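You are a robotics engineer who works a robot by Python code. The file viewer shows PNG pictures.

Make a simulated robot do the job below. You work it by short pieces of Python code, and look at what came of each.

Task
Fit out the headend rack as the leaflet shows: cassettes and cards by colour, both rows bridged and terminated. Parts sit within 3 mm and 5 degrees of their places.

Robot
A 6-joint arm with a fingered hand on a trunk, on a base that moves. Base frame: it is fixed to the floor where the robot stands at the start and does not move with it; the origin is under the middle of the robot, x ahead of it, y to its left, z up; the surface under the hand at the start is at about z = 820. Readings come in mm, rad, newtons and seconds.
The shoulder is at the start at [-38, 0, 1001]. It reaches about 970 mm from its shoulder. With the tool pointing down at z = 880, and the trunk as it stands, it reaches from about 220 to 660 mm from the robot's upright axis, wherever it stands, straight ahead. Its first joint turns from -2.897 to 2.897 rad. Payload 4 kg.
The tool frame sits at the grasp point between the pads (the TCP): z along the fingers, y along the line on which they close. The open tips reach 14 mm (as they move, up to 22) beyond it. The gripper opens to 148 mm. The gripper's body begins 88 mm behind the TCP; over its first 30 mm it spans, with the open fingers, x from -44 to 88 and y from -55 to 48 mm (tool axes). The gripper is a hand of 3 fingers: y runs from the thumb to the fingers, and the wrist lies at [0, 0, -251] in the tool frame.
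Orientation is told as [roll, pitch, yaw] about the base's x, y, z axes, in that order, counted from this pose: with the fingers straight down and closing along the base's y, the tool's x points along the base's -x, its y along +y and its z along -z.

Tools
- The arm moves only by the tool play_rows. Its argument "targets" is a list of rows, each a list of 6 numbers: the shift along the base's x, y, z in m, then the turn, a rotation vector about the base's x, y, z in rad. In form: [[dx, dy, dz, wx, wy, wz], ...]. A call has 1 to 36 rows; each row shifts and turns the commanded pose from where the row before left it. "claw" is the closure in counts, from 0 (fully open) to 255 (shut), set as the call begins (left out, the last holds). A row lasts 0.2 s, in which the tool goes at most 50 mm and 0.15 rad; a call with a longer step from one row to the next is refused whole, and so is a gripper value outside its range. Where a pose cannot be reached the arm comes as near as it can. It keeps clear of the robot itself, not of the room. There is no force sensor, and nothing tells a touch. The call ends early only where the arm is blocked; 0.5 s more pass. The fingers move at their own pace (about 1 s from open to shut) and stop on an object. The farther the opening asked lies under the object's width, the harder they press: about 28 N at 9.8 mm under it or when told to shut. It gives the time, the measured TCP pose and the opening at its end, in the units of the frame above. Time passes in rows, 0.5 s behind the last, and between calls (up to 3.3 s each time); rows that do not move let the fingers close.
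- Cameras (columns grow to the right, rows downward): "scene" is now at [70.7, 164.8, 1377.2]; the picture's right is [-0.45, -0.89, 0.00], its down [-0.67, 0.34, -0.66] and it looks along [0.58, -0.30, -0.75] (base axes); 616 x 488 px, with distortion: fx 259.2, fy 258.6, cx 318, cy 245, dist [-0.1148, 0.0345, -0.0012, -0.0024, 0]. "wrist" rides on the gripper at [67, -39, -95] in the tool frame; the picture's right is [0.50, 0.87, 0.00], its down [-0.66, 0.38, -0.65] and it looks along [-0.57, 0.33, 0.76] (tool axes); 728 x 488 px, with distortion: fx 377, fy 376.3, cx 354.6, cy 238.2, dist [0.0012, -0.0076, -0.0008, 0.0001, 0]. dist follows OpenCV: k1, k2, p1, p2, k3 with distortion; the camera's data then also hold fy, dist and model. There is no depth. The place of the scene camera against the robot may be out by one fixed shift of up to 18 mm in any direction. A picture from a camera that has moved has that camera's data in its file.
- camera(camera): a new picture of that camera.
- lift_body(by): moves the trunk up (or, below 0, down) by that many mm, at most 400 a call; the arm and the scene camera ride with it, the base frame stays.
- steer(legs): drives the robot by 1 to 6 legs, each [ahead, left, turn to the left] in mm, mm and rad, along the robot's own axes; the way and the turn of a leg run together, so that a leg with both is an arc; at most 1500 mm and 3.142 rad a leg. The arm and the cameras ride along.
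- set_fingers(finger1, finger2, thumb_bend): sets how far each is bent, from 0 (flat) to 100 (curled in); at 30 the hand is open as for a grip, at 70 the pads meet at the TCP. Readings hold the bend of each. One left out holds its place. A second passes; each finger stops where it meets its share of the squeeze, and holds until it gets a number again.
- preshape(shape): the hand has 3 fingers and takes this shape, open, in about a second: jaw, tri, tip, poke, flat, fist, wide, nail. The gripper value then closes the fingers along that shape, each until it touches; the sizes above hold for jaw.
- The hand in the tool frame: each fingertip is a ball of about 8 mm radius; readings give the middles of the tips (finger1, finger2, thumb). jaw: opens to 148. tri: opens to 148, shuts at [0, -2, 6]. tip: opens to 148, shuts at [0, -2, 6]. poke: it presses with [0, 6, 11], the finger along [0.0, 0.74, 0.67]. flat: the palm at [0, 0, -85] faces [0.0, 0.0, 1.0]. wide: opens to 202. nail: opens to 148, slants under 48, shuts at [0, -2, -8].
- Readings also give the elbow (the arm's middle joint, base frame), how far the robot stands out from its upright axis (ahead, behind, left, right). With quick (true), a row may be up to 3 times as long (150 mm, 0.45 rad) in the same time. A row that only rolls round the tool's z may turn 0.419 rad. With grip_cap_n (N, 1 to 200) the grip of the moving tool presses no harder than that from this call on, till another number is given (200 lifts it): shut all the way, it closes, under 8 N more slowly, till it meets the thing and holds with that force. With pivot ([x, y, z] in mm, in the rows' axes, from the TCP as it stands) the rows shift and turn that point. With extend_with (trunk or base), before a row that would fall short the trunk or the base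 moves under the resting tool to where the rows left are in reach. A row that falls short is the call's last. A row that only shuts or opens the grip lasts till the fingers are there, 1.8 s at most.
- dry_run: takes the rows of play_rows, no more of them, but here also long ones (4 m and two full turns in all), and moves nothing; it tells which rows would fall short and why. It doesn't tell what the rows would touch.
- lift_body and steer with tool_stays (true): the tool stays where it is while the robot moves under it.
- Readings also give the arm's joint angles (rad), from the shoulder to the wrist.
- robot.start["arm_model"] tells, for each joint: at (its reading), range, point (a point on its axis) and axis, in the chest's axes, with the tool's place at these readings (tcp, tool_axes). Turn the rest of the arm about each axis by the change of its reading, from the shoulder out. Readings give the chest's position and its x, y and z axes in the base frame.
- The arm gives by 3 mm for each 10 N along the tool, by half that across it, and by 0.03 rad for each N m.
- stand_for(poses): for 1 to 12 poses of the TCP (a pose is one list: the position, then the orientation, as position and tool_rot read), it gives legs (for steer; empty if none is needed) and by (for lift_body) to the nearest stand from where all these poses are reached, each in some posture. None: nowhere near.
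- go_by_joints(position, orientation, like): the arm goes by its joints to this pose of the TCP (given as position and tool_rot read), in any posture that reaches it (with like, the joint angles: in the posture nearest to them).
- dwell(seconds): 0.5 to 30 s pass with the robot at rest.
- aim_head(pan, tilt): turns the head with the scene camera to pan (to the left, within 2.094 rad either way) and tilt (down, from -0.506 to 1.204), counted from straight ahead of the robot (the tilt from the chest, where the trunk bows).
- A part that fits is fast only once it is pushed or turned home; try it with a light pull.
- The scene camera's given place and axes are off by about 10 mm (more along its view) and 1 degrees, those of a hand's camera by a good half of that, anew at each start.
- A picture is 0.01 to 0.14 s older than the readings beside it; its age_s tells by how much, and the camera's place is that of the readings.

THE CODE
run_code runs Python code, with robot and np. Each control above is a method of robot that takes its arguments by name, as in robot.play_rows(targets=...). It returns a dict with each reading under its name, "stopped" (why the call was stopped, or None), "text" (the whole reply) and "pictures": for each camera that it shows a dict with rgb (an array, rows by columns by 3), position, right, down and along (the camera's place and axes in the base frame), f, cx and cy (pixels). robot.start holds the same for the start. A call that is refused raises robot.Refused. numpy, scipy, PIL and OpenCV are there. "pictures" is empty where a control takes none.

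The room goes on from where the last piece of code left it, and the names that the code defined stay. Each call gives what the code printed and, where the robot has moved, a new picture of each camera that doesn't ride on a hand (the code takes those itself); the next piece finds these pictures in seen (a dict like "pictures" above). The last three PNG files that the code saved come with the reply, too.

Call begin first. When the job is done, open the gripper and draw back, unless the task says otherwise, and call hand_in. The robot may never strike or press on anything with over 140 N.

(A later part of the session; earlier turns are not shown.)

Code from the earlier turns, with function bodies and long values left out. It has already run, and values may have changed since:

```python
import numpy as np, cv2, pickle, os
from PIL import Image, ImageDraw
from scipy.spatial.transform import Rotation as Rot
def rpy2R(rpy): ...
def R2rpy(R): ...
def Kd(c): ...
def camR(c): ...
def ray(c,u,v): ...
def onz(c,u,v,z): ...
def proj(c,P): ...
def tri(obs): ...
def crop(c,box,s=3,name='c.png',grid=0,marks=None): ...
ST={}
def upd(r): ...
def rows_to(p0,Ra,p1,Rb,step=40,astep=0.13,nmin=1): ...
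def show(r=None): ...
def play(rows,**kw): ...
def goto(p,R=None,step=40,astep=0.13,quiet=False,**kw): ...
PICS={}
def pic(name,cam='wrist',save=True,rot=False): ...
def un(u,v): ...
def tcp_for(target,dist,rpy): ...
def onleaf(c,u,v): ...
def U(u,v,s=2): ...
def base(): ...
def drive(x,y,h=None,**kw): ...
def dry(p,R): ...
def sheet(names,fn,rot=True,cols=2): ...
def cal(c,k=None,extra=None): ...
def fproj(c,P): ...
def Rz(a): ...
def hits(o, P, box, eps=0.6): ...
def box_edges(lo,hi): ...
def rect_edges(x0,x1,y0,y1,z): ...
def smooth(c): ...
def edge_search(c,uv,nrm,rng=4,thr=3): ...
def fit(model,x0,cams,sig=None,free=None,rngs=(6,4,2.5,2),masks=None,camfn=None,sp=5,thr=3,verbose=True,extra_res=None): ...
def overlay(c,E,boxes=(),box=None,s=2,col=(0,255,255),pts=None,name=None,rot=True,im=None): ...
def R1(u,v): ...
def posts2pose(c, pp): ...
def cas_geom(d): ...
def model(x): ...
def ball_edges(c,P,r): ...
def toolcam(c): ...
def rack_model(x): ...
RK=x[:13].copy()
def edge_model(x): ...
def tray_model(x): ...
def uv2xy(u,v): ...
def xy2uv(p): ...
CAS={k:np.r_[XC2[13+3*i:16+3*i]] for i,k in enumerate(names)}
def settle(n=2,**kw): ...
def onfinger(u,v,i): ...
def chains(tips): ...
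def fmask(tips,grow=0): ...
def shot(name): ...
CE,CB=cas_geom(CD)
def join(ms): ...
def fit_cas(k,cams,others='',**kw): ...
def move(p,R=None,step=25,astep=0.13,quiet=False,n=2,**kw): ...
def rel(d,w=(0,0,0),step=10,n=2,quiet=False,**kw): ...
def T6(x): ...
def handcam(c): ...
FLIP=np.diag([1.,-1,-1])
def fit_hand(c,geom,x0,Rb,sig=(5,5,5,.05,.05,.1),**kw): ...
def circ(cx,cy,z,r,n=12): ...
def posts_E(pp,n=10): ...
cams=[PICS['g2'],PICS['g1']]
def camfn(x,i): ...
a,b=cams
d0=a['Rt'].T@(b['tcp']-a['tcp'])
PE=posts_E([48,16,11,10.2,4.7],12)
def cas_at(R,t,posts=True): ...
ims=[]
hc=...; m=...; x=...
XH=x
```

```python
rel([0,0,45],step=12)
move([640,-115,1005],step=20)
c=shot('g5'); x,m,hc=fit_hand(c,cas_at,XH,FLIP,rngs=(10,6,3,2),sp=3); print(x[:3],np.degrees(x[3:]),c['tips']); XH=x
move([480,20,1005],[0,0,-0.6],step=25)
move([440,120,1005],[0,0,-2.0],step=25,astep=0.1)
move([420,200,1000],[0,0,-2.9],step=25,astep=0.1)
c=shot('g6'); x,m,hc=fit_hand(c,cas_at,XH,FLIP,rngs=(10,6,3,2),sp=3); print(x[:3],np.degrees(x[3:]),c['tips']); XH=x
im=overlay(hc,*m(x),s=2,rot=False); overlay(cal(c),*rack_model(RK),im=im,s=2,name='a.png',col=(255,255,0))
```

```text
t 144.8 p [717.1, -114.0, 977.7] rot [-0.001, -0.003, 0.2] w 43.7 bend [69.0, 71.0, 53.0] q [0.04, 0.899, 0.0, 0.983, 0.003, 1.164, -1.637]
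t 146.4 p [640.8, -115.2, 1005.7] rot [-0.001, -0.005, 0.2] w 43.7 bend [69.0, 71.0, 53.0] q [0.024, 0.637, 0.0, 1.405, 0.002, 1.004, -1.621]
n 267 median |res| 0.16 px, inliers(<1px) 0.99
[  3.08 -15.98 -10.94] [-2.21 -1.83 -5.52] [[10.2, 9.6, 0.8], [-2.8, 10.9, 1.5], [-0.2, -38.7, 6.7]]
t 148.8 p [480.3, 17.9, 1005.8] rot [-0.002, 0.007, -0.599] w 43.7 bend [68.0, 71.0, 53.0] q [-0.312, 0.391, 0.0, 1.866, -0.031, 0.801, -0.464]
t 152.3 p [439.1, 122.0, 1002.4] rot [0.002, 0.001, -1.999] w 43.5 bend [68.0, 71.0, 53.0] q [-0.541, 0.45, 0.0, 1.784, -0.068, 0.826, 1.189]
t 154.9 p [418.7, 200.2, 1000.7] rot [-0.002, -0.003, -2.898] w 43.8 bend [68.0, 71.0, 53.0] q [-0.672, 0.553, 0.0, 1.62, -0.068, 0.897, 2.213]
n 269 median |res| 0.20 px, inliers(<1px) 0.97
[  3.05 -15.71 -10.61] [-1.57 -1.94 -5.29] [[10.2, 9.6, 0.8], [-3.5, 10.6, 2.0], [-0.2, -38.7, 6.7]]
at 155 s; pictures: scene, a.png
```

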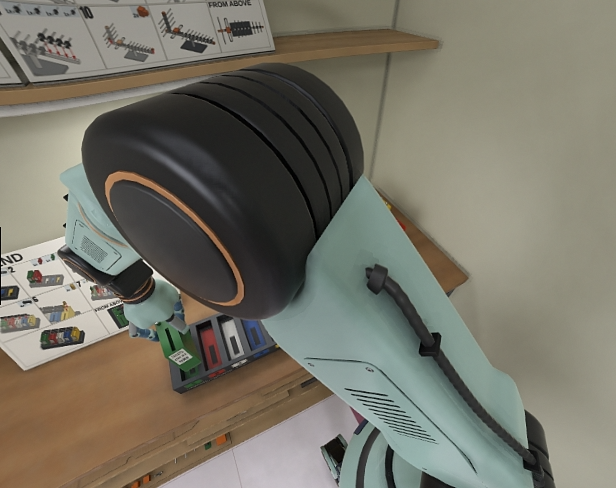

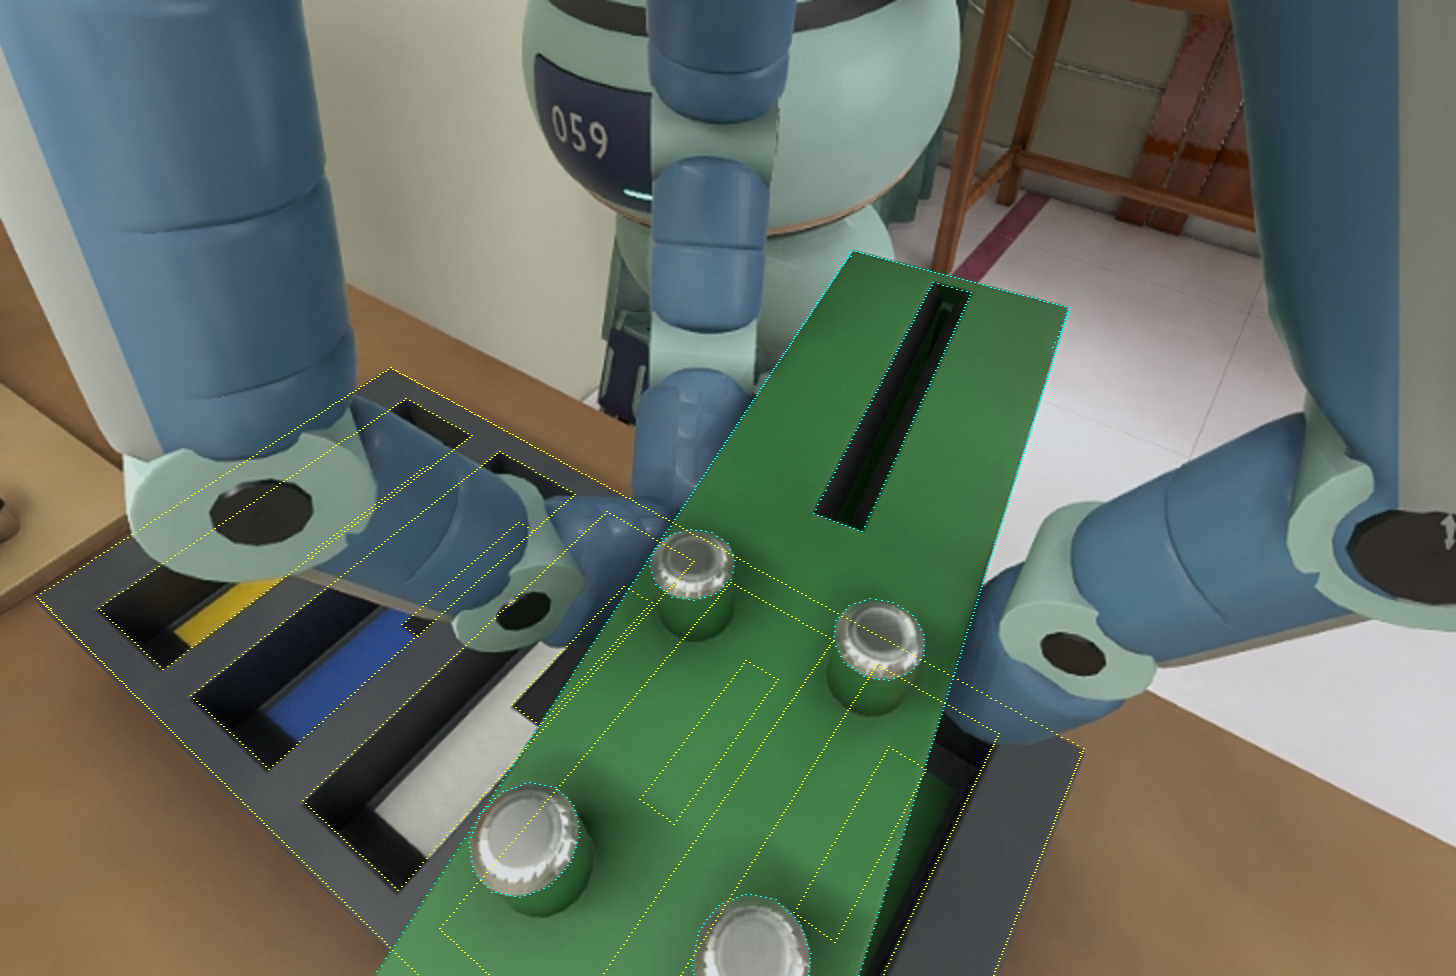

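```python
lib5 = r'''
RK[10]=-44
RR=Rz(RK[2]); RT=np.array([RK[0],RK[1],RK[3]])
BAY={k:(2-i)*58.0 for i,k in enumerate('grwby')}
SEAT={}   # name -> (R,t) of seated cassettes, world
EXTRA=[]  # (E,B) of other seated parts
def world_model():
    return join([rack_model(RK)]+[cas_at(*v) for v in SEAT.values()]+EXTRA)
TC=toolcam(PICS['v0']); TCR=np.array([TC['right'],TC['down'],TC['along']]).T
def tool_from_cam(cc):
    R=np.array([cc['right'],cc['down'],cc['along']]).T@TCR.T; return R,cc['position']-R@TC['position']
def locate(c,held=None,wm=None,rngs=(6,4,2.5,2),sp=5,sg=(1,1,1,1.5,1.5,1.5),verbose=False):
    E,B=wm or world_model()
    if held is not None:
        R,t=tool_from_cam(cal(c)); B=B+[(R@b[0],R@b[1]+t,np.array(b[2])-1.2,np.array(b[3])+1.2) for b in held]
    x=fit(lambda x:(E,B),np.zeros(6),[c],sig=np.array(sg),camfn=lambda x,i:cal(c,None,x),rngs=rngs,sp=sp,verbose=verbose)
    cc=cal(c,None,x); locate.info=(len(fit.d),round(float(np.median(np.abs(fit.d))),2),x.round(1)); return cc,*tool_from_cam(cc)
def in_rack(R,t): return RR.T@(t-RT), np.degrees(Rot.from_matrix(RR.T@R).as_rotvec())
def corr(Rt,tt,Rp,tp,Rd,td,gain=1,**kw):
    """move the tool so that the part (Rp,tp) comes to (Rd,td)"""
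    dR=Rd@Rp.T; newt=td+dR@(tt-tp)
    return rel((newt-tt)*gain,Rot.from_matrix(dR).as_rotvec()*gain,**kw)
def look_cas(name,img=None):
    global XH
    c=shot(name); x,m,hc=fit_hand(c,cas_at,XH,HB,rngs=(10,6,3,2),sp=3,verbose=False); XH=x; q=(len(fit.d),round(float((np.abs(fit.d)<1).mean()),2))
    cc,Rt,tt=locate(c,m(x)[1]); R,t=T6(x); Rp=Rt@R@HB; tp=Rt@t+tt
    a,b=in_rack(Rp,tp); bot=in_rack(Rp,tp+Rp@[0,0,-100])[0]
    print(name,'hand',x[:3],np.degrees(x[3:]),q,'| loc',locate.info,'\n   top',a,'rot',b,'bottom',bot)
    if img:
        im=overlay(hc,*m(x),s=1.5,rot=False); E,B=world_model(); overlay(cc,E,B+cas_at(Rp,tp)[1],im=im,s=1.5,name=img,col=(255,255,0))
    return Rt,tt,Rp,tp
'''
open('lib5.py','w').write(lib5); exec(lib5); HB=FLIP
L=look_cas('g7')
tgt=lambda k,h: (RR,RT+RR@[0,BAY[k],100+h])
corr(*L,*tgt('g',25)); L=look_cas('g8')
corr(*L,*tgt('g',8)); L=look_cas('g9','a.png')
```

```text
g7 hand [  3.05 -15.71 -10.61] [-1.56 -1.94 -5.29] (269, 0.97) | loc (219, 0.43, array([-0.3,  1.1, -0.2,  0. , -1.5,  0.4])) 
   top [  1.61 102.08 142.68] rot [-1.42  2.17  9.2 ] bottom [-1.96 99.32 42.78]
t 155.9 p [413.4, 212.9, 983.3] rot [-0.03, 0.03, -3.059] w 43.8 bend [68.0, 71.0, 53.0] q [-0.698, 0.567, 0.0, 1.655, -0.086, 0.806, 2.416]
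g8 hand [  3.07 -15.68 -10.59] [-1.65 -1.97 -5.28] (268, 0.97) | loc (257, 0.22, array([ 0.8,  0.4,  0.8,  0.2, -0.2, -0.1])) 
   top [ -0.63 113.99 124.76] rot [-0.02  0.16 -0.07] bottom [ -0.9  113.95  24.76]
t 156.9 p [413.3, 214.5, 965.1] rot [-0.025, 0.039, -3.059] w 43.8 bend [68.0, 71.0, 53.0] q [-0.702, 0.599, 0.0, 1.658, -0.101, 0.771, 2.431]
g9 hand [  3.09 -15.67 -10.57] [-1.58 -2.04 -5.28] (269, 0.96) | loc (241, 0.2, array([ 1.4,  0.1,  1.7,  0.4, -0.4,  0. ])) 
   top [  0.43 115.46 107.22] rot [-0.34 -0.16 -0.04] bottom [  0.7  114.86   7.22]
at 157 s; pictures: scene, a.png
```

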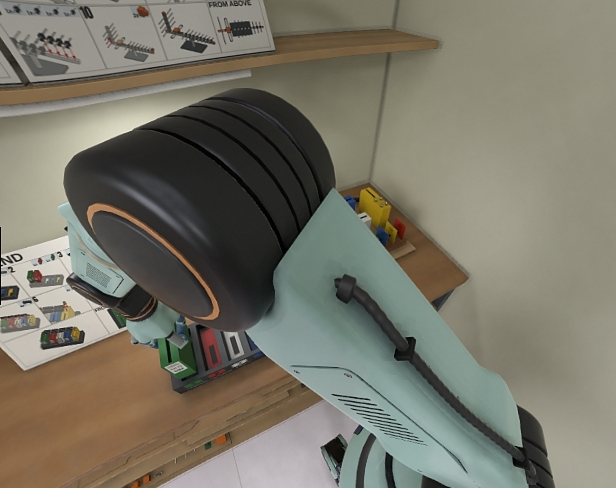

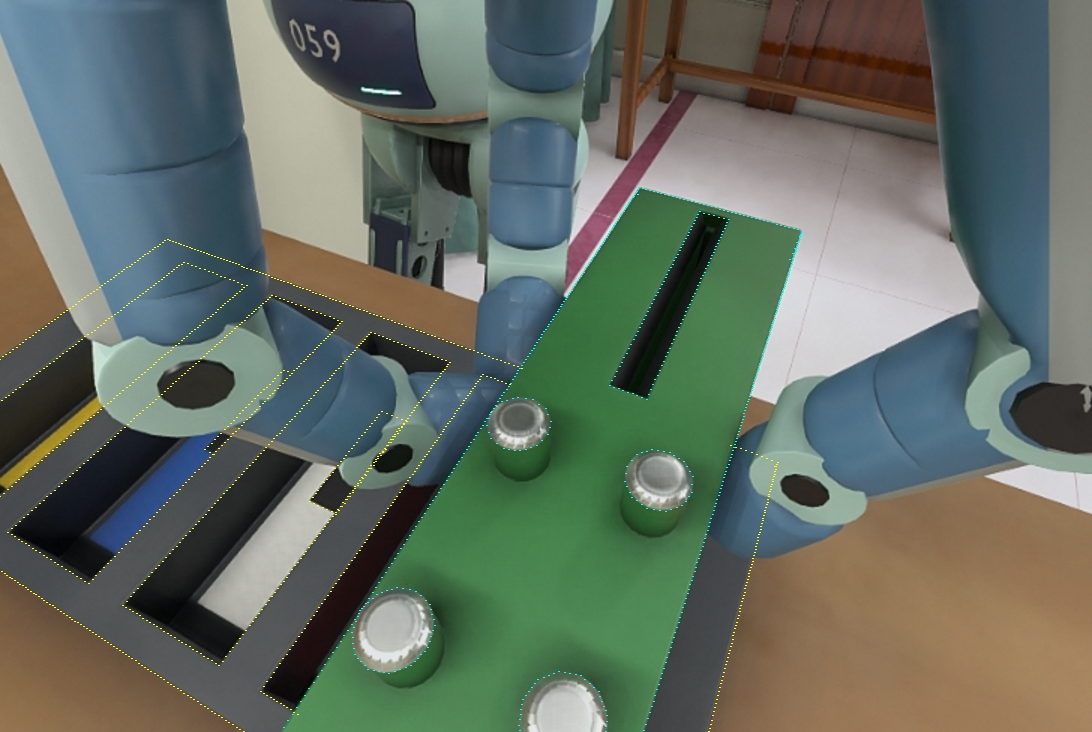

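```python
corr(*L,*tgt('g',2),step=4); L=look_cas('g10')
corr(*L,*tgt('g',-5),step=3); L=look_cas('g11')
if in_rack(*L[2:])[0][2]<97:
    corr(*L,*tgt('g',-14),step=3); L=look_cas('g12','a.png')
```

```text
t 157.7 p [413.1, 216.1, 960.8] rot [-0.034, 0.032, -3.061] w 43.8 bend [68.0, 71.0, 53.0] q [-0.698, 0.606, 0.0, 1.663, -0.086, 0.756, 2.417]
g10 hand [  3.09 -15.67 -10.57] [-1.61 -2.04 -5.28] (269, 0.97) | loc (231, 0.17, array([-0.2,  0. ,  0.9,  0.1, -0.4,  0.3])) 
   top [  0.   116.46 102.48] rot [ 0.31  0.12 -0.05] bottom [ -0.2  116.99   2.48]
t 158.8 p [413.7, 215.2, 950.8] rot [-0.03, 0.038, -3.06] w 43.8 bend [68.0, 71.0, 53.0] q [-0.698, 0.62, 0.0, 1.665, -0.098, 0.74, 2.428]
g11 hand [  3.09 -15.66 -10.56] [-1.58 -2.07 -5.27] (271, 0.96) | loc (232, 0.17, array([ 0.7,  0.6,  1.1, -0.3,  0.3,  0.2])) 
   top [  0.41 115.93  93.9 ] rot [ 0.   -0.09 -0.1 ] bottom [  0.57 115.93  -6.1 ]
t 159.9 p [413.8, 215.3, 945.0] rot [-0.03, 0.038, -3.06] w 43.8 bend [68.0, 71.0, 53.0] q [-0.698, 0.632, 0.0, 1.67, -0.099, 0.724, 2.429]
g12 hand [  3.16 -15.65 -10.54] [-1.56 -2.28 -5.3 ] (270, 0.97) | loc (231, 0.19, array([ 1.7,  0.4,  1.2,  0.1, -0.1, -0.1])) 
   top [  0.3  115.68  86.47] rot [-0.02  0.13 -0.06] bottom [  0.08 115.65 -13.53]
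at 160 s; pictures: scene, a.png
```

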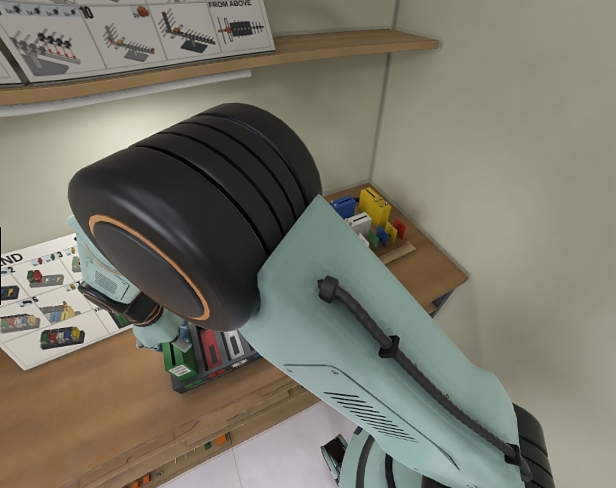

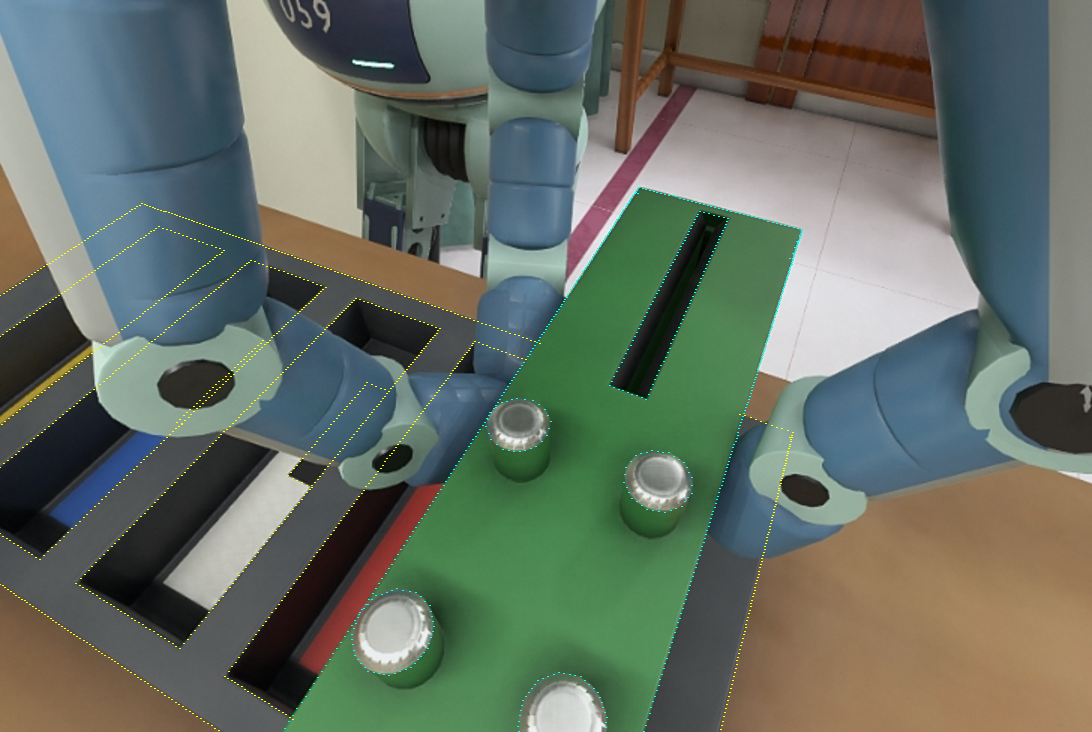

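```python
for i,dz in enumerate([-6,-4,-3,-2]):
    rel([0,0,dz],step=2); L=look_cas('g%d'%(13+i))
```

```text
t 161.0 p [414.4, 216.0, 938.0] rot [-0.03, 0.038, -3.06] w 43.8 bend [68.0, 71.0, 53.0] q [-0.696, 0.642, 0.0, 1.669, -0.099, 0.714, 2.429]
g13 hand [  3.2  -15.65 -10.54] [-1.55 -2.41 -5.32] (268, 0.97) | loc (233, 0.22, array([ 0.8, -0.1,  0.6,  0.5, -0.6,  0.4])) 
   top [  0.29 115.99  80.6 ] rot [0.08 0.22 0.04] bottom [ -0.09 116.13 -19.4 ]
t 161.9 p [414.5, 214.2, 934.1] rot [-0.03, 0.038, -3.06] w 43.8 bend [68.0, 71.0, 53.0] q [-0.696, 0.649, 0.0, 1.672, -0.101, 0.705, 2.431]
g14 hand [  3.14 -15.64 -10.55] [-1.55 -2.23 -5.28] (270, 0.96) | loc (229, 0.22, array([ 1. ,  0.5,  0.8, -0.2, -0.2,  0.2])) 
   top [  0.07 115.72  76.3 ] rot [ 0.    0.04 -0.03] bottom [  0.   115.73 -23.7 ]
t 162.8 p [413.7, 215.6, 931.3] rot [-0.03, 0.038, -3.06] w 43.8 bend [68.0, 71.0, 53.0] q [-0.696, 0.654, 0.0, 1.672, -0.101, 0.7, 2.431]
g15 hand [  3.2  -15.65 -10.54] [-1.57 -2.4  -5.31] (267, 0.97) | loc (224, 0.21, array([ 0.4, -0.8,  0.5,  0.4,  0. ,  0. ])) 
   top [  0.24 115.83  73.78] rot [0.03 0.25 0.  ] bottom [ -0.19 115.89 -26.22]
t 163.5 p [413.3, 215.4, 931.4] rot [-0.029, 0.039, -3.06] w 43.8 bend [68.0, 71.0, 53.0] q [-0.696, 0.654, 0.0, 1.672, -0.101, 0.698, 2.431]
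g16 hand [  3.17 -15.65 -10.64] [-1.63 -2.46 -5.3 ] (270, 0.97) | loc (223, 0.23, array([ 0.5, -0.8,  0.5,  0.3,  0.1,  0.1])) 
   top [ -0.2  115.67  74.02] rot [-0.01  0.26  0.  ] bottom [ -0.65 115.65 -25.98]
at 164 s; pictures: scene
```

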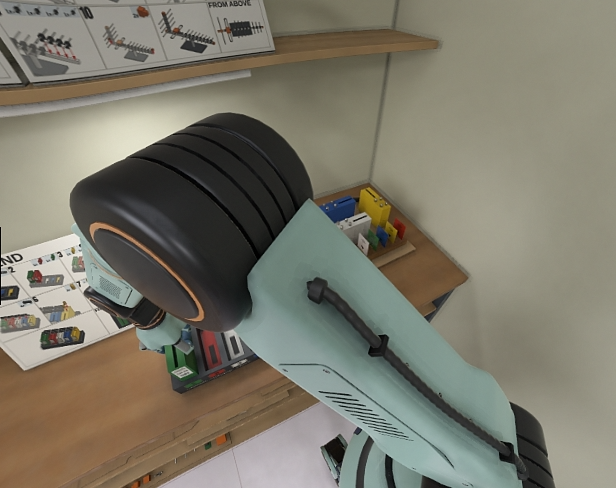

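```python
rel([0,0,-3],step=1.5); L=look_cas('g17')
rel([0,0,5],step=2.5); L=look_cas('g18')
rel([0,0,2],step=1); L=look_cas('g19')
```

```text
t 164.4 p [413.2, 215.3, 931.1] rot [-0.03, 0.041, -3.06] w 43.9 bend [68.0, 71.0, 53.0] q [-0.696, 0.654, 0.0, 1.674, -0.103, 0.695, 2.433]
g17 hand [  3.24 -15.78 -10.87] [-1.74 -2.59 -5.32] (272, 0.96) | loc (222, 0.24, array([ 1.3, -0.7,  0.5,  0.2, -0.2,  0.3])) 
   top [ -0.37 115.75  73.97] rot [-0.06  0.19  0.04] bottom [ -0.71 115.65 -26.03]
t 165.3 p [413.3, 215.3, 931.4] rot [-0.029, 0.038, -3.059] w 43.7 bend [68.0, 71.0, 53.0] q [-0.696, 0.653, 0.0, 1.674, -0.103, 0.698, 2.431]
g18 hand [  3.18 -15.7  -10.62] [-1.6  -2.42 -5.3 ] (271, 0.97) | loc (225, 0.23, array([ 2.1,  1.2,  0.4, -0. ,  0.7,  0.4])) 
   top [ -0.03 115.76  73.83] rot [-0.09  0.32 -0.04] bottom [ -0.59 115.61 -26.17]
t 166.2 p [413.2, 215.4, 931.5] rot [-0.027, 0.038, -3.059] w 43.5 bend [68.0, 71.0, 53.0] q [-0.698, 0.651, 0.0, 1.674, -0.103, 0.7, 2.435]
g19 hand [  3.26 -15.57 -10.51] [-1.56 -2.42 -5.33] (270, 0.97) | loc (227, 0.23, array([2.1, 1.2, 0.4, 0.1, 0.7, 0.4])) 
   top [ -0.02 115.77  73.85] rot [-0.09  0.31 -0.04] bottom [ -0.56 115.62 -26.15]
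at 166 s; pictures: scene
```

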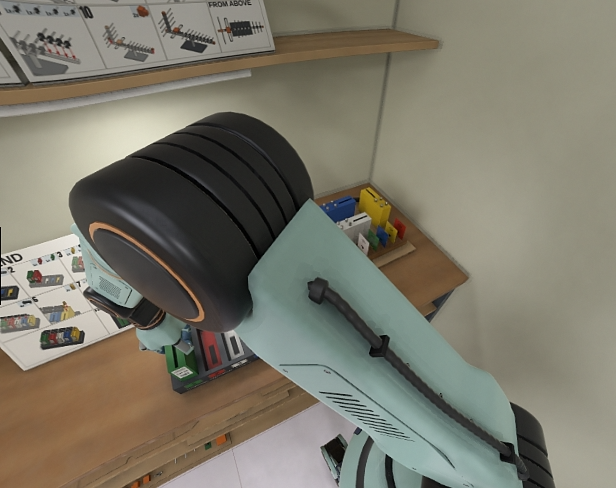

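```python
rel([0,0,2],step=1); L=look_cas('g20')
rel([0,0,-3.5],step=2); L=look_cas('g21')
```

```text
t 167.1 p [413.3, 214.3, 932.4] rot [-0.028, 0.035, -3.058] w 43.2 bend [68.0, 71.0, 53.0] q [-0.698, 0.651, 0.0, 1.672, -0.105, 0.703, 2.436]
g20 hand [  3.25 -15.43 -10.22] [-1.44 -2.35 -5.33] (273, 0.96) | loc (222, 0.21, array([ 0.9,  0.1, -0.2, -0.2,  0.1, -0.1])) 
   top [ -0.23 115.68  73.96] rot [-0.03  0.21 -0.03] bottom [ -0.59 115.63 -26.03]
t 168.0 p [413.4, 214.4, 932.2] rot [-0.028, 0.035, -3.058] w 43.2 bend [68.0, 71.0, 53.0] q [-0.7, 0.654, 0.0, 1.67, -0.105, 0.703, 2.436]
g21 hand [  3.22 -15.35 -10.35] [-1.44 -2.41 -5.33] (274, 0.97) | loc (229, 0.22, array([ 0.8,  0.1, -0.3, -0.2,  0.2, -0.1])) 
   top [ -0.24 115.69  73.96] rot [-0.01  0.21 -0.03] bottom [ -0.61 115.67 -26.04]
at 168 s; pictures: scene
```

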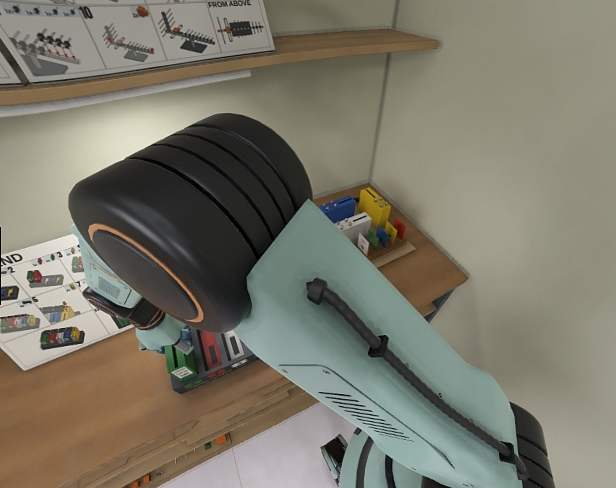

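```python
settle(3,claw=100); c=shot('g22'); print(c['tips'])
rel([0,0,70],step=15)
SEAT['g']=(RR,RT+RR@[0,BAY['g'],74])
c=shot('g23'); cc,Rt,tt=locate(c); print(locate.info); overlay(cc,*world_model(),s=1.5,name='a.png')
move([500,-50,1020],[0,0,-2.83],step=40)
move([603,-228,1010],[0,0,-2.83],step=40); c=shot('rd0')
x,m=fit_cas('r',[c],'wb'); print(x,x[2]); overlay(cal(c),*m(x),s=1.5,name='b.png')
```

```text
[[44.7, 25.7, 5.9], [-46.0, 26.8, 4.3], [0.0, -52.5, 6.1]]
t 171.1 p [414.3, 215.3, 1002.3] rot [-0.031, 0.038, -3.059] w 89.4 bend [46.0, 46.0, 46.0] q [-0.703, 0.541, 0.0, 1.637, -0.087, 0.843, 2.419]
(635, 0.19, array([ 0.5,  1.1,  0.4, -0.5,  1.2, -0.3]))
t 173.1 p [498.0, -50.8, 1019.2] rot [0.004, -0.003, -2.832] w 89.4 bend [46.0, 46.0, 46.0] q [-0.164, 0.342, 0.0, 1.894, -0.026, 0.819, 1.614]
t 174.9 p [603.3, -227.2, 1008.8] rot [0.0, 0.0, -2.83] w 89.4 bend [46.0, 46.0, 46.0] q [0.222, 0.534, 0.0, 1.59, 0.026, 0.927, 1.196]
n 204 median |res| 0.17 px, inliers(<1px) 0.89
[ 605.71 -220.64    0.31  929.41] 0.3140312172387982
at 175 s; pictures: scene, a.png, b.png
```

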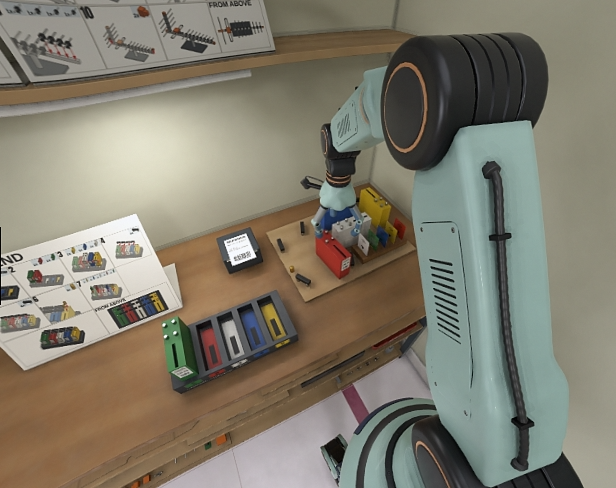

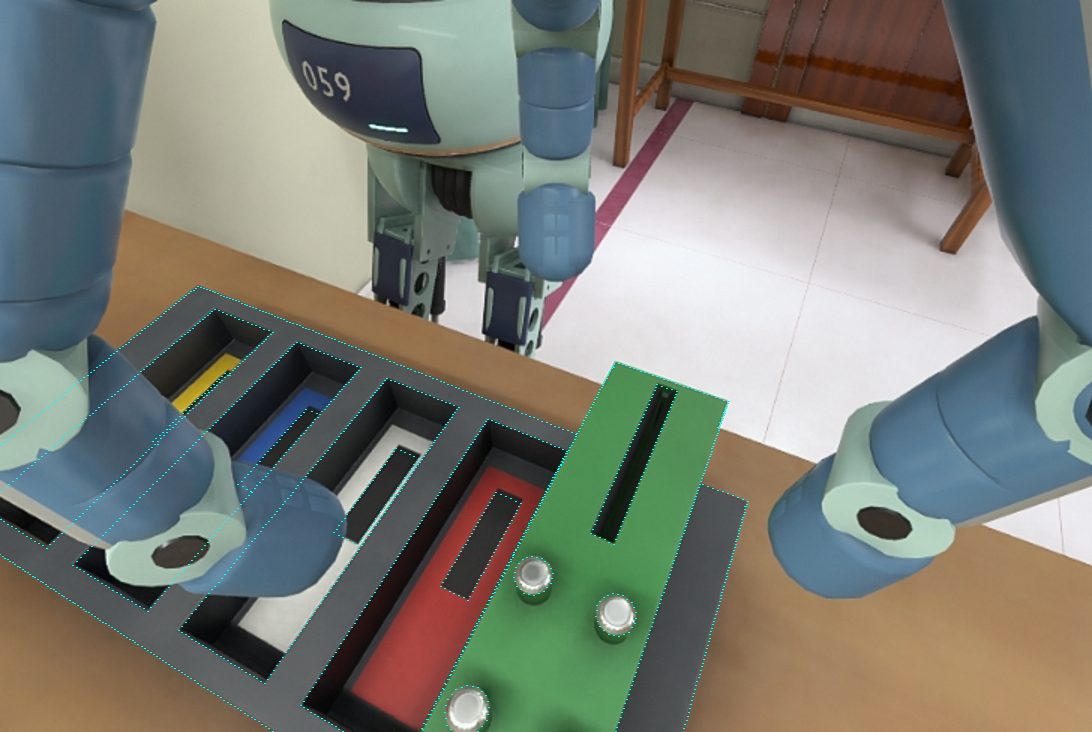

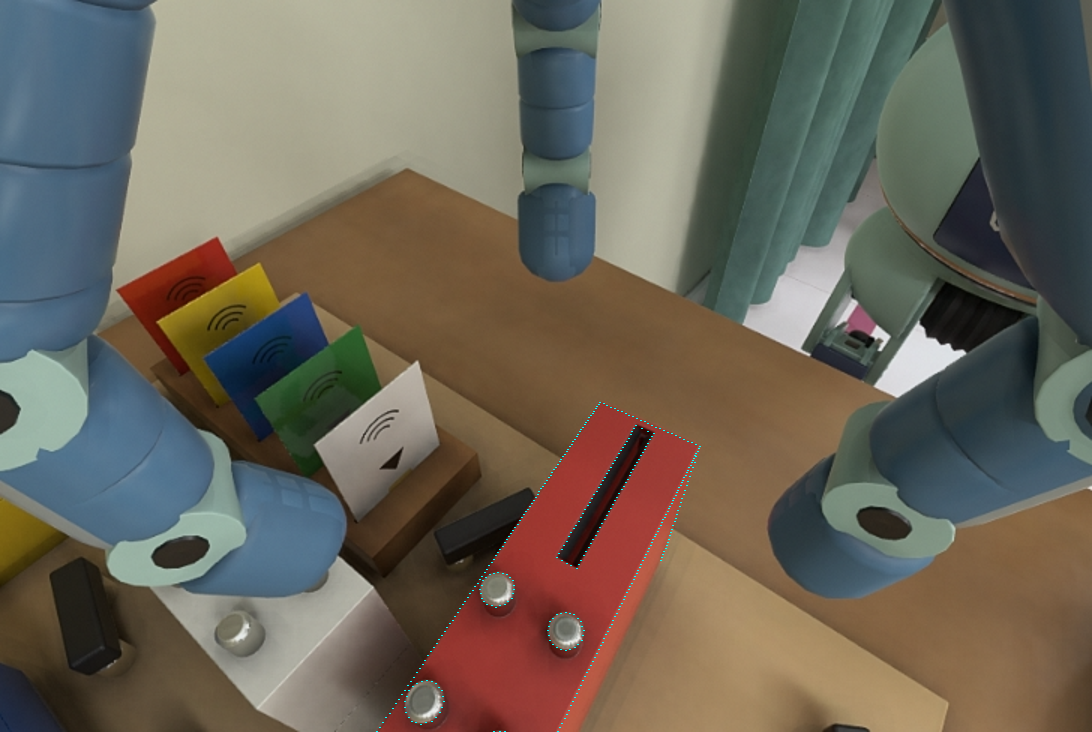

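```python
r=upd(robot.set_fingers(finger1=52,finger2=52,thumb_bend=47)); print(r['fingertips'])
yaw=0.314-np.pi; CAS['r']=np.array([605.6,-221.5,0.314])
P=np.r_[CAS['r'][:2],921.5]+Rz(yaw)@[0,12.5,0]
move(P+[0,0,32],[0,0,yaw])
c=shot('rd1'); x,m,hc=fit_hand(c,cas_at,[0,-12.5,23.5,0,0,0],FLIP,rngs=(10,6,3,2),sp=3); print(x[:3],np.degrees(x[3:]),c['tips'])
overlay(hc,*m(x),s=1.5,name='a.png')
```

```text
[[35.6, 20.8, 5.8], [-36.6, 21.7, 4.0], [0.0, -50.8, 6.0]]
t 176.9 p [610.9, -233.3, 954.1] rot [-0.001, -0.002, -2.82] w 64.6 bend [52.0, 52.0, 47.0] q [0.23, 0.634, 0.0, 1.588, 0.028, 0.833, 1.176]
n 30 median |res| 0.56 px, inliers(<1px) 0.67
[  0.5  -12.91  21.26] [-1.36 -0.25 -4.24] [[36.0, 20.2, 5.9], [-36.6, 21.7, 4.0], [0.0, -50.8, 6.0]]
at 177 s; pictures: scene, a.png
```

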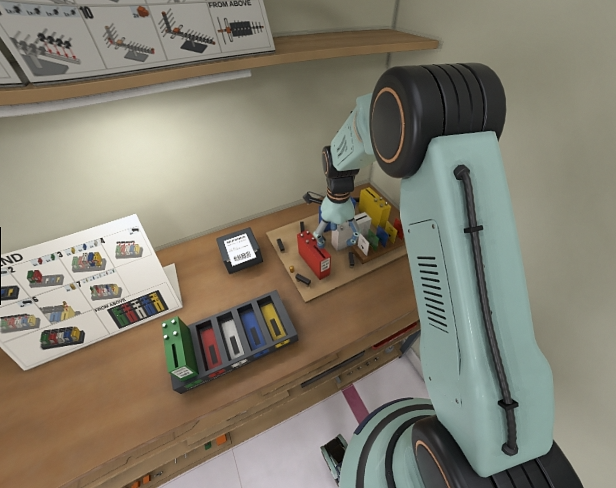

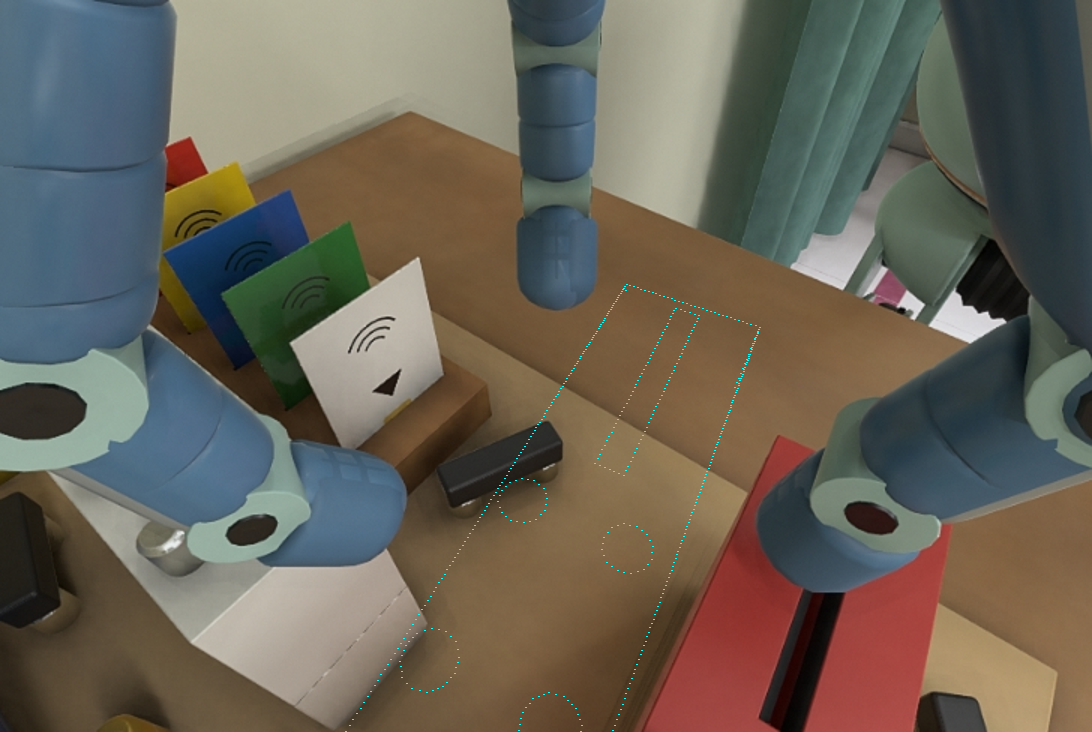

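```python
rel([0,0,60],step=20)
move([600,-190,1020],[0,0,-2.83]); c1=shot('rd2')
move([560,-190,1030],[0,0,-0.6]); c2=shot('rd3')
crop(c1,(0,0,728,488),1.5,None).rotate(180).save('a.png'); crop(c2,(0,0,728,488),1.5,None).rotate(180).save('b.png')
```

```text
t 178.0 p [611.9, -233.4, 1015.4] rot [0.001, -0.002, -2.82] w 64.6 bend [52.0, 52.0, 47.0] q [0.232, 0.545, 0.0, 1.548, 0.026, 0.958, 1.178]
t 179.0 p [599.7, -189.4, 1019.8] rot [0.0, -0.001, -2.829] w 64.6 bend [52.0, 52.0, 47.0] q [0.154, 0.506, 0.0, 1.6, 0.017, 0.944, 1.271]
t 183.1 p [557.6, -189.0, 1030.3] rot [-0.002, 0.002, -0.605] w 64.6 bend [52.0, 52.0, 47.0] q [0.152, 0.4, 0.0, 1.756, 0.019, 0.899, -0.955]
at 183 s; pictures: scene, a.png, b.png
```

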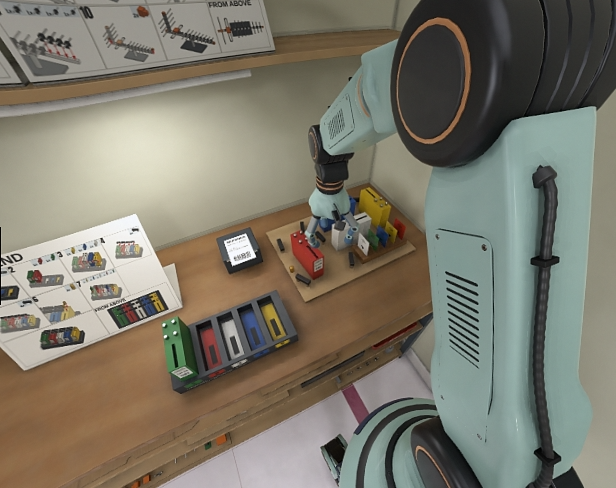

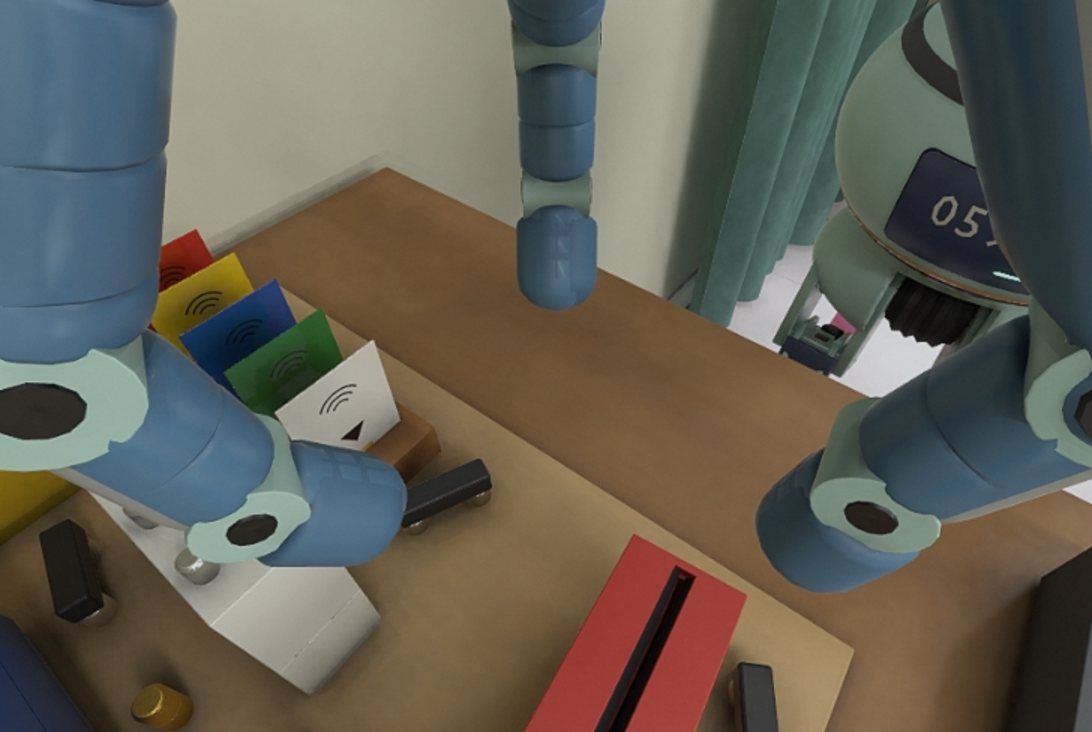

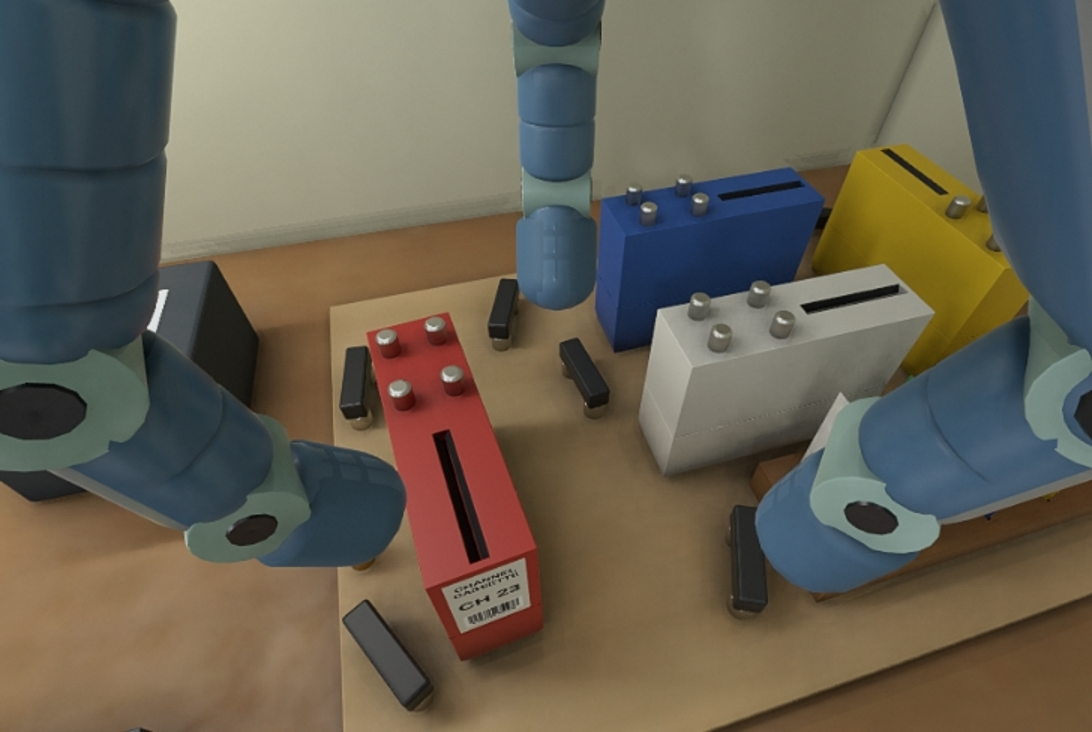

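```python
c=cal(PICS['rd3']); Rs=lambda u,v,s=1.5:(727-((u+.5)/s-.5),487-((v+.5)/s-.5))
q=np.array([onz(c,*Rs(*p),930) for p in [(367,332),(448,313),(537,548),(424,587)]]); print(q)
d=q[:2].mean(0)-q[2:].mean(0); CAS['r']=np.r_[q.mean(0)[:2],np.arctan2(d[1],d[0])]
x,m=fit_cas('r',[PICS['rd3']],'wb'); print(x,x[2]); CAS['r']=x[:3]
upd(robot.dwell(seconds=3)); c=shot('rd4')
for k in 'rwby':
    x,m=fit_cas(k,[c],'rwby'.replace(k,'')); print(k,x,x[2],CAS[k])
```

```text
[[ 684.41 -108.48  930.  ]
 [ 694.64 -146.22  930.  ]
 [ 570.83 -183.45  930.  ]
 [ 560.16 -144.98  930.  ]]
n 139 median |res| 0.13 px, inliers(<1px) 0.99
[ 627.45 -145.6     0.29  930.3 ] 0.29165575468086774
n 139 median |res| 0.11 px, inliers(<1px) 0.99
r [ 627.55 -145.58    0.29  930.28] 0.2918324868615665 [ 627.45 -145.6     0.29]
n 123 median |res| 0.10 px, inliers(<1px) 0.99
w [ 681.96 -316.38    1.77  931.13] 1.7742658071928679 [ 681.69 -316.07    1.77]
n 106 median |res| 0.15 px, inliers(<1px) 0.99
b [ 783.45 -301.45    1.79  930.7 ] 1.7873902493004057 [ 782.44 -301.18    1.79]
n 26 median |res| 0.21 px, inliers(<1px) 0.92
y [ 773.39 -445.05   -2.94  931.02] -2.936957788038463 [ 772.8  -444.25   -2.94]
at 186 s; pictures: scene
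```

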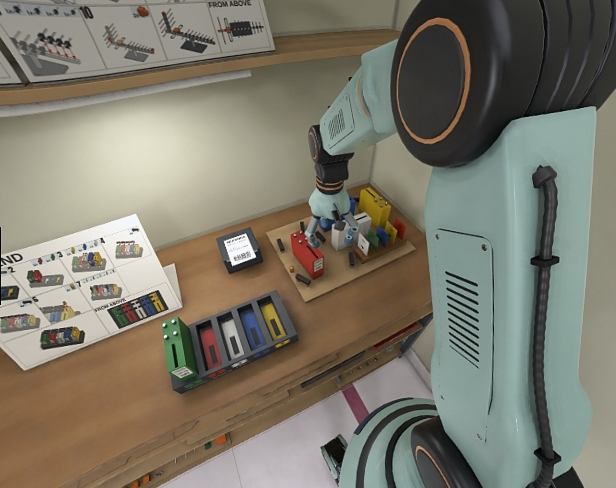

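```python
def pre_cas(k,yaw,tag,zg=921.5,off=13):
    P=np.r_[CAS[k][:2],zg]+Rz(yaw)@[0,off,0]
    move(P+[0,0,34],[0,0,yaw]); settle(4)
    c=shot(tag); x,m,hc=fit_hand(c,cas_at,[0,-off,zg+34-930.3,0,0,0],HB,rngs=(10,6,3,2),sp=3); print(x[:3],np.degrees(x[3:]))
    ok=len(fit.d)>150 and (np.abs(fit.d)<1).mean()>0.85
    overlay(hc,*m(x),s=1.2,name='a.png')
    return ok,x
def grab_cas(x,tag,off=13,depth=8.8):
    global XH
    d=ST['R']@(np.array(x[:3])-[0,-off,-depth]); rel(d,step=12)
    c=shot(tag+'a'); x,m,hc=fit_hand(c,cas_at,[0,-off,-depth,0,0,0],HB,rngs=(10,6,3,2),sp=3); print('before',x[:3],np.degrees(x[3:]))
    if not (len(fit.d)>150 and (np.abs(fit.d)<1).mean()>0.85): print('bad fit'); return False
    settle(1,claw=255); settle(2); print(ST['r']['fingertips'])
    rel([0,0,12],step=4); c=shot(tag+'b'); best=None
    for yw in (-0.09,0,0.09):
        x,m,hc=fit_hand(c,cas_at,[0,-15.5,-depth-1,-0.03,0,yw],HB,rngs=(16,12,8,5,3,2),sp=3,verbose=False); sc=(np.abs(fit.d)<1).sum()
        if best is None or sc>best[0]: best=(sc,x)
    XH=best[1]; print('held',best[0],XH[:3],np.degrees(XH[3:]),c['tips']); overlay(hc,*m(XH),s=1.2,name='b.png'); return True
settle(2,claw=100)
yaw=0.292-np.pi
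move([620,-160,1010],[0,0,-1.7],step=30)
ok,x=pre_cas('r',yaw,'rd5'); print(ok)
if ok: grab_cas(x,'rd6')
```

```text
t 189.0 p [621.3, -161.1, 1011.3] rot [-0.002, -0.001, -1.7] w 88.6 bend [46.0, 46.0, 46.0] q [0.101, 0.574, 0.0, 1.506, 0.012, 0.972, 0.195]
t 191.3 p [629.0, -158.4, 954.6] rot [0.004, -0.002, -2.843] w 88.6 bend [46.0, 46.0, 46.0] q [0.094, 0.674, 0.0, 1.503, 0.007, 0.873, 1.349]
n 314 median |res| 0.13 px, inliers(<1px) 0.90
[  0.9  -12.64  25.57] [ 0.06 -0.29  0.55]
True
t 193.4 p [629.5, -158.2, 919.0] rot [0.004, -0.002, -2.842] w 88.6 bend [46.0, 46.0, 46.0] q [0.096, 0.731, 0.0, 1.511, 0.009, 0.808, 1.344]
n 401 median |res| 0.20 px, inliers(<1px) 0.96
before [  1.02 -13.84  -9.9 ] [ 0.09 -0.11  0.48]
[[12.0, 8.5, 7.7], [-22.4, 14.2, 6.3], [-0.3, -42.6, 7.3]]
t 198.0 p [629.8, -158.0, 933.8] rot [0.004, -0.002, -2.842] w 40.2 bend [72.0, 69.0, 52.0] q [0.094, 0.71, 0.0, 1.506, 0.005, 0.833, 1.347]
held 310 [ -3.25 -18.36 -10.95] [-3.6   0.56  9.77] [[-1.6, 9.7, 2.7], [-11.5, 8.2, 0.4], [0.1, -40.8, 6.9]]
at 198 s; pictures: scene, a.png, b.png
```

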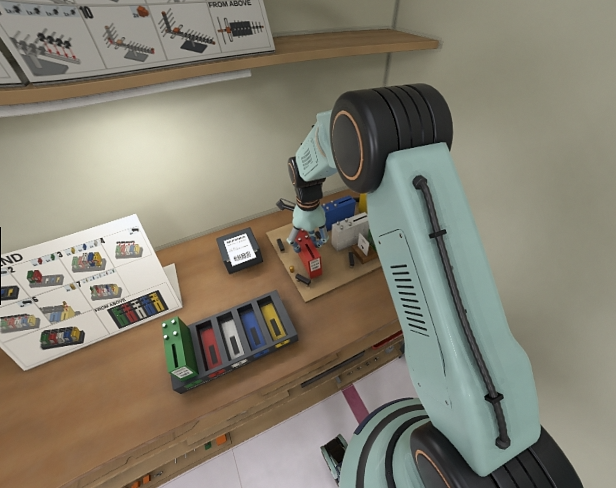

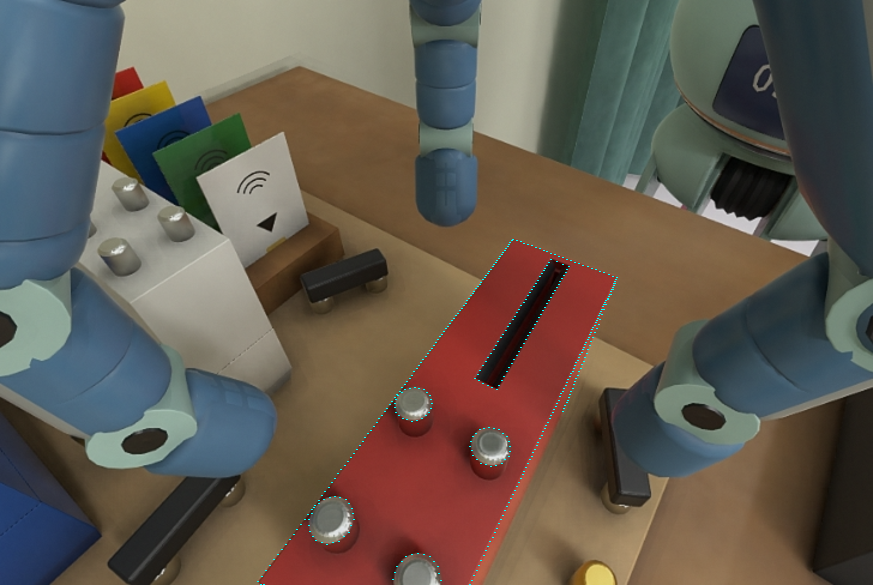

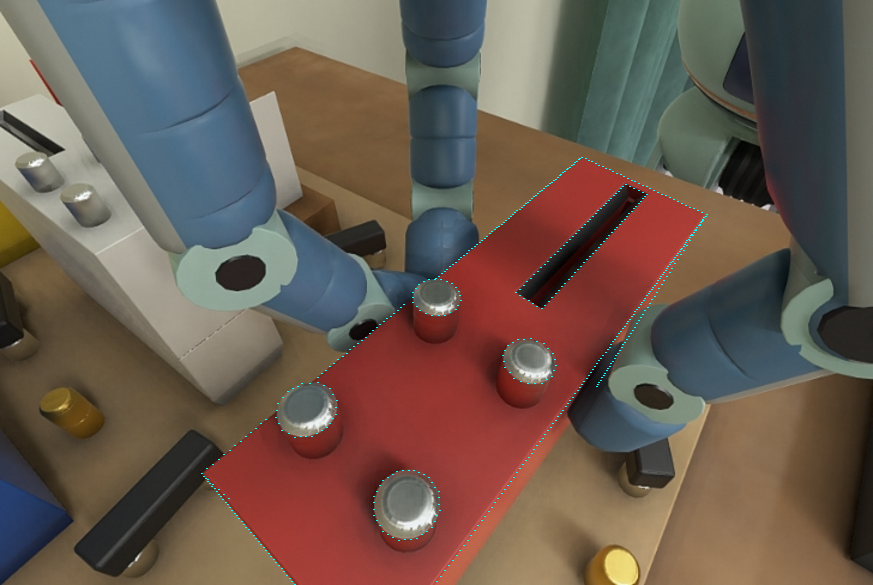

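```python
rel([0,0,75],step=12)
move([520,-30,1015],step=25)
R,t=T6(XH); Rd,td=tgt('r',45); Rt=Rd@(R@HB).T; print(R2rpy(Rt))
move(td-Rt@t,Rt,step=25)
L=look_cas('rd7')
corr(*L,*tgt('r',20)); L=look_cas('rd8','a.png')
```

```text
t 200.0 p [630.8, -158.0, 1007.4] rot [0.004, -0.002, -2.842] w 40.2 bend [72.0, 69.0, 52.0] q [0.096, 0.602, 0.0, 1.468, 0.005, 0.979, 1.347]
t 202.1 p [518.8, -30.3, 1015.2] rot [0.006, -0.002, -2.842] w 39.9 bend [72.0, 70.0, 52.0] q [-0.19, 0.401, 0.0, 1.803, -0.03, 0.845, 1.655]
[-0.06 -0.   -2.8 ]
t 204.7 p [433.2, 156.9, 1003.2] rot [-0.068, -0.005, -2.803] w 39.5 bend [71.0, 70.0, 51.0] q [-0.567, 0.483, 0.0, 1.731, 0.019, 0.826, 1.958]
rd7 hand [ -1.44 -18.84 -10.32] [-2.48 -1.86  5.52] (331, 0.98) | loc (272, 0.26, array([ 1.4,  0.4, -0.2,  0.3, -0.5,  0.6])) 
   top [  1.68  57.93 145.17] rot [1.26 2.38 3.94] bottom [-2.55 59.99 45.28]
t 205.8 p [432.9, 157.1, 977.0] rot [-0.041, 0.035, -2.867] w 39.9 bend [71.0, 71.0, 51.0] q [-0.588, 0.51, 0.0, 1.773, -0.047, 0.73, 2.087]
rd8 hand [ -1.14 -19.09 -10.45] [-2.17 -2.08  5.02] (330, 0.98) | loc (277, 0.24, array([ 1.3,  0.4, -0.6,  0.5, -1. ,  0.3])) 
   top [  2.17  58.78 119.25] rot [0.32 0.15 0.69] bottom [ 1.91 59.33 19.26]
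at 206 s; pictures: scene, a.png
```

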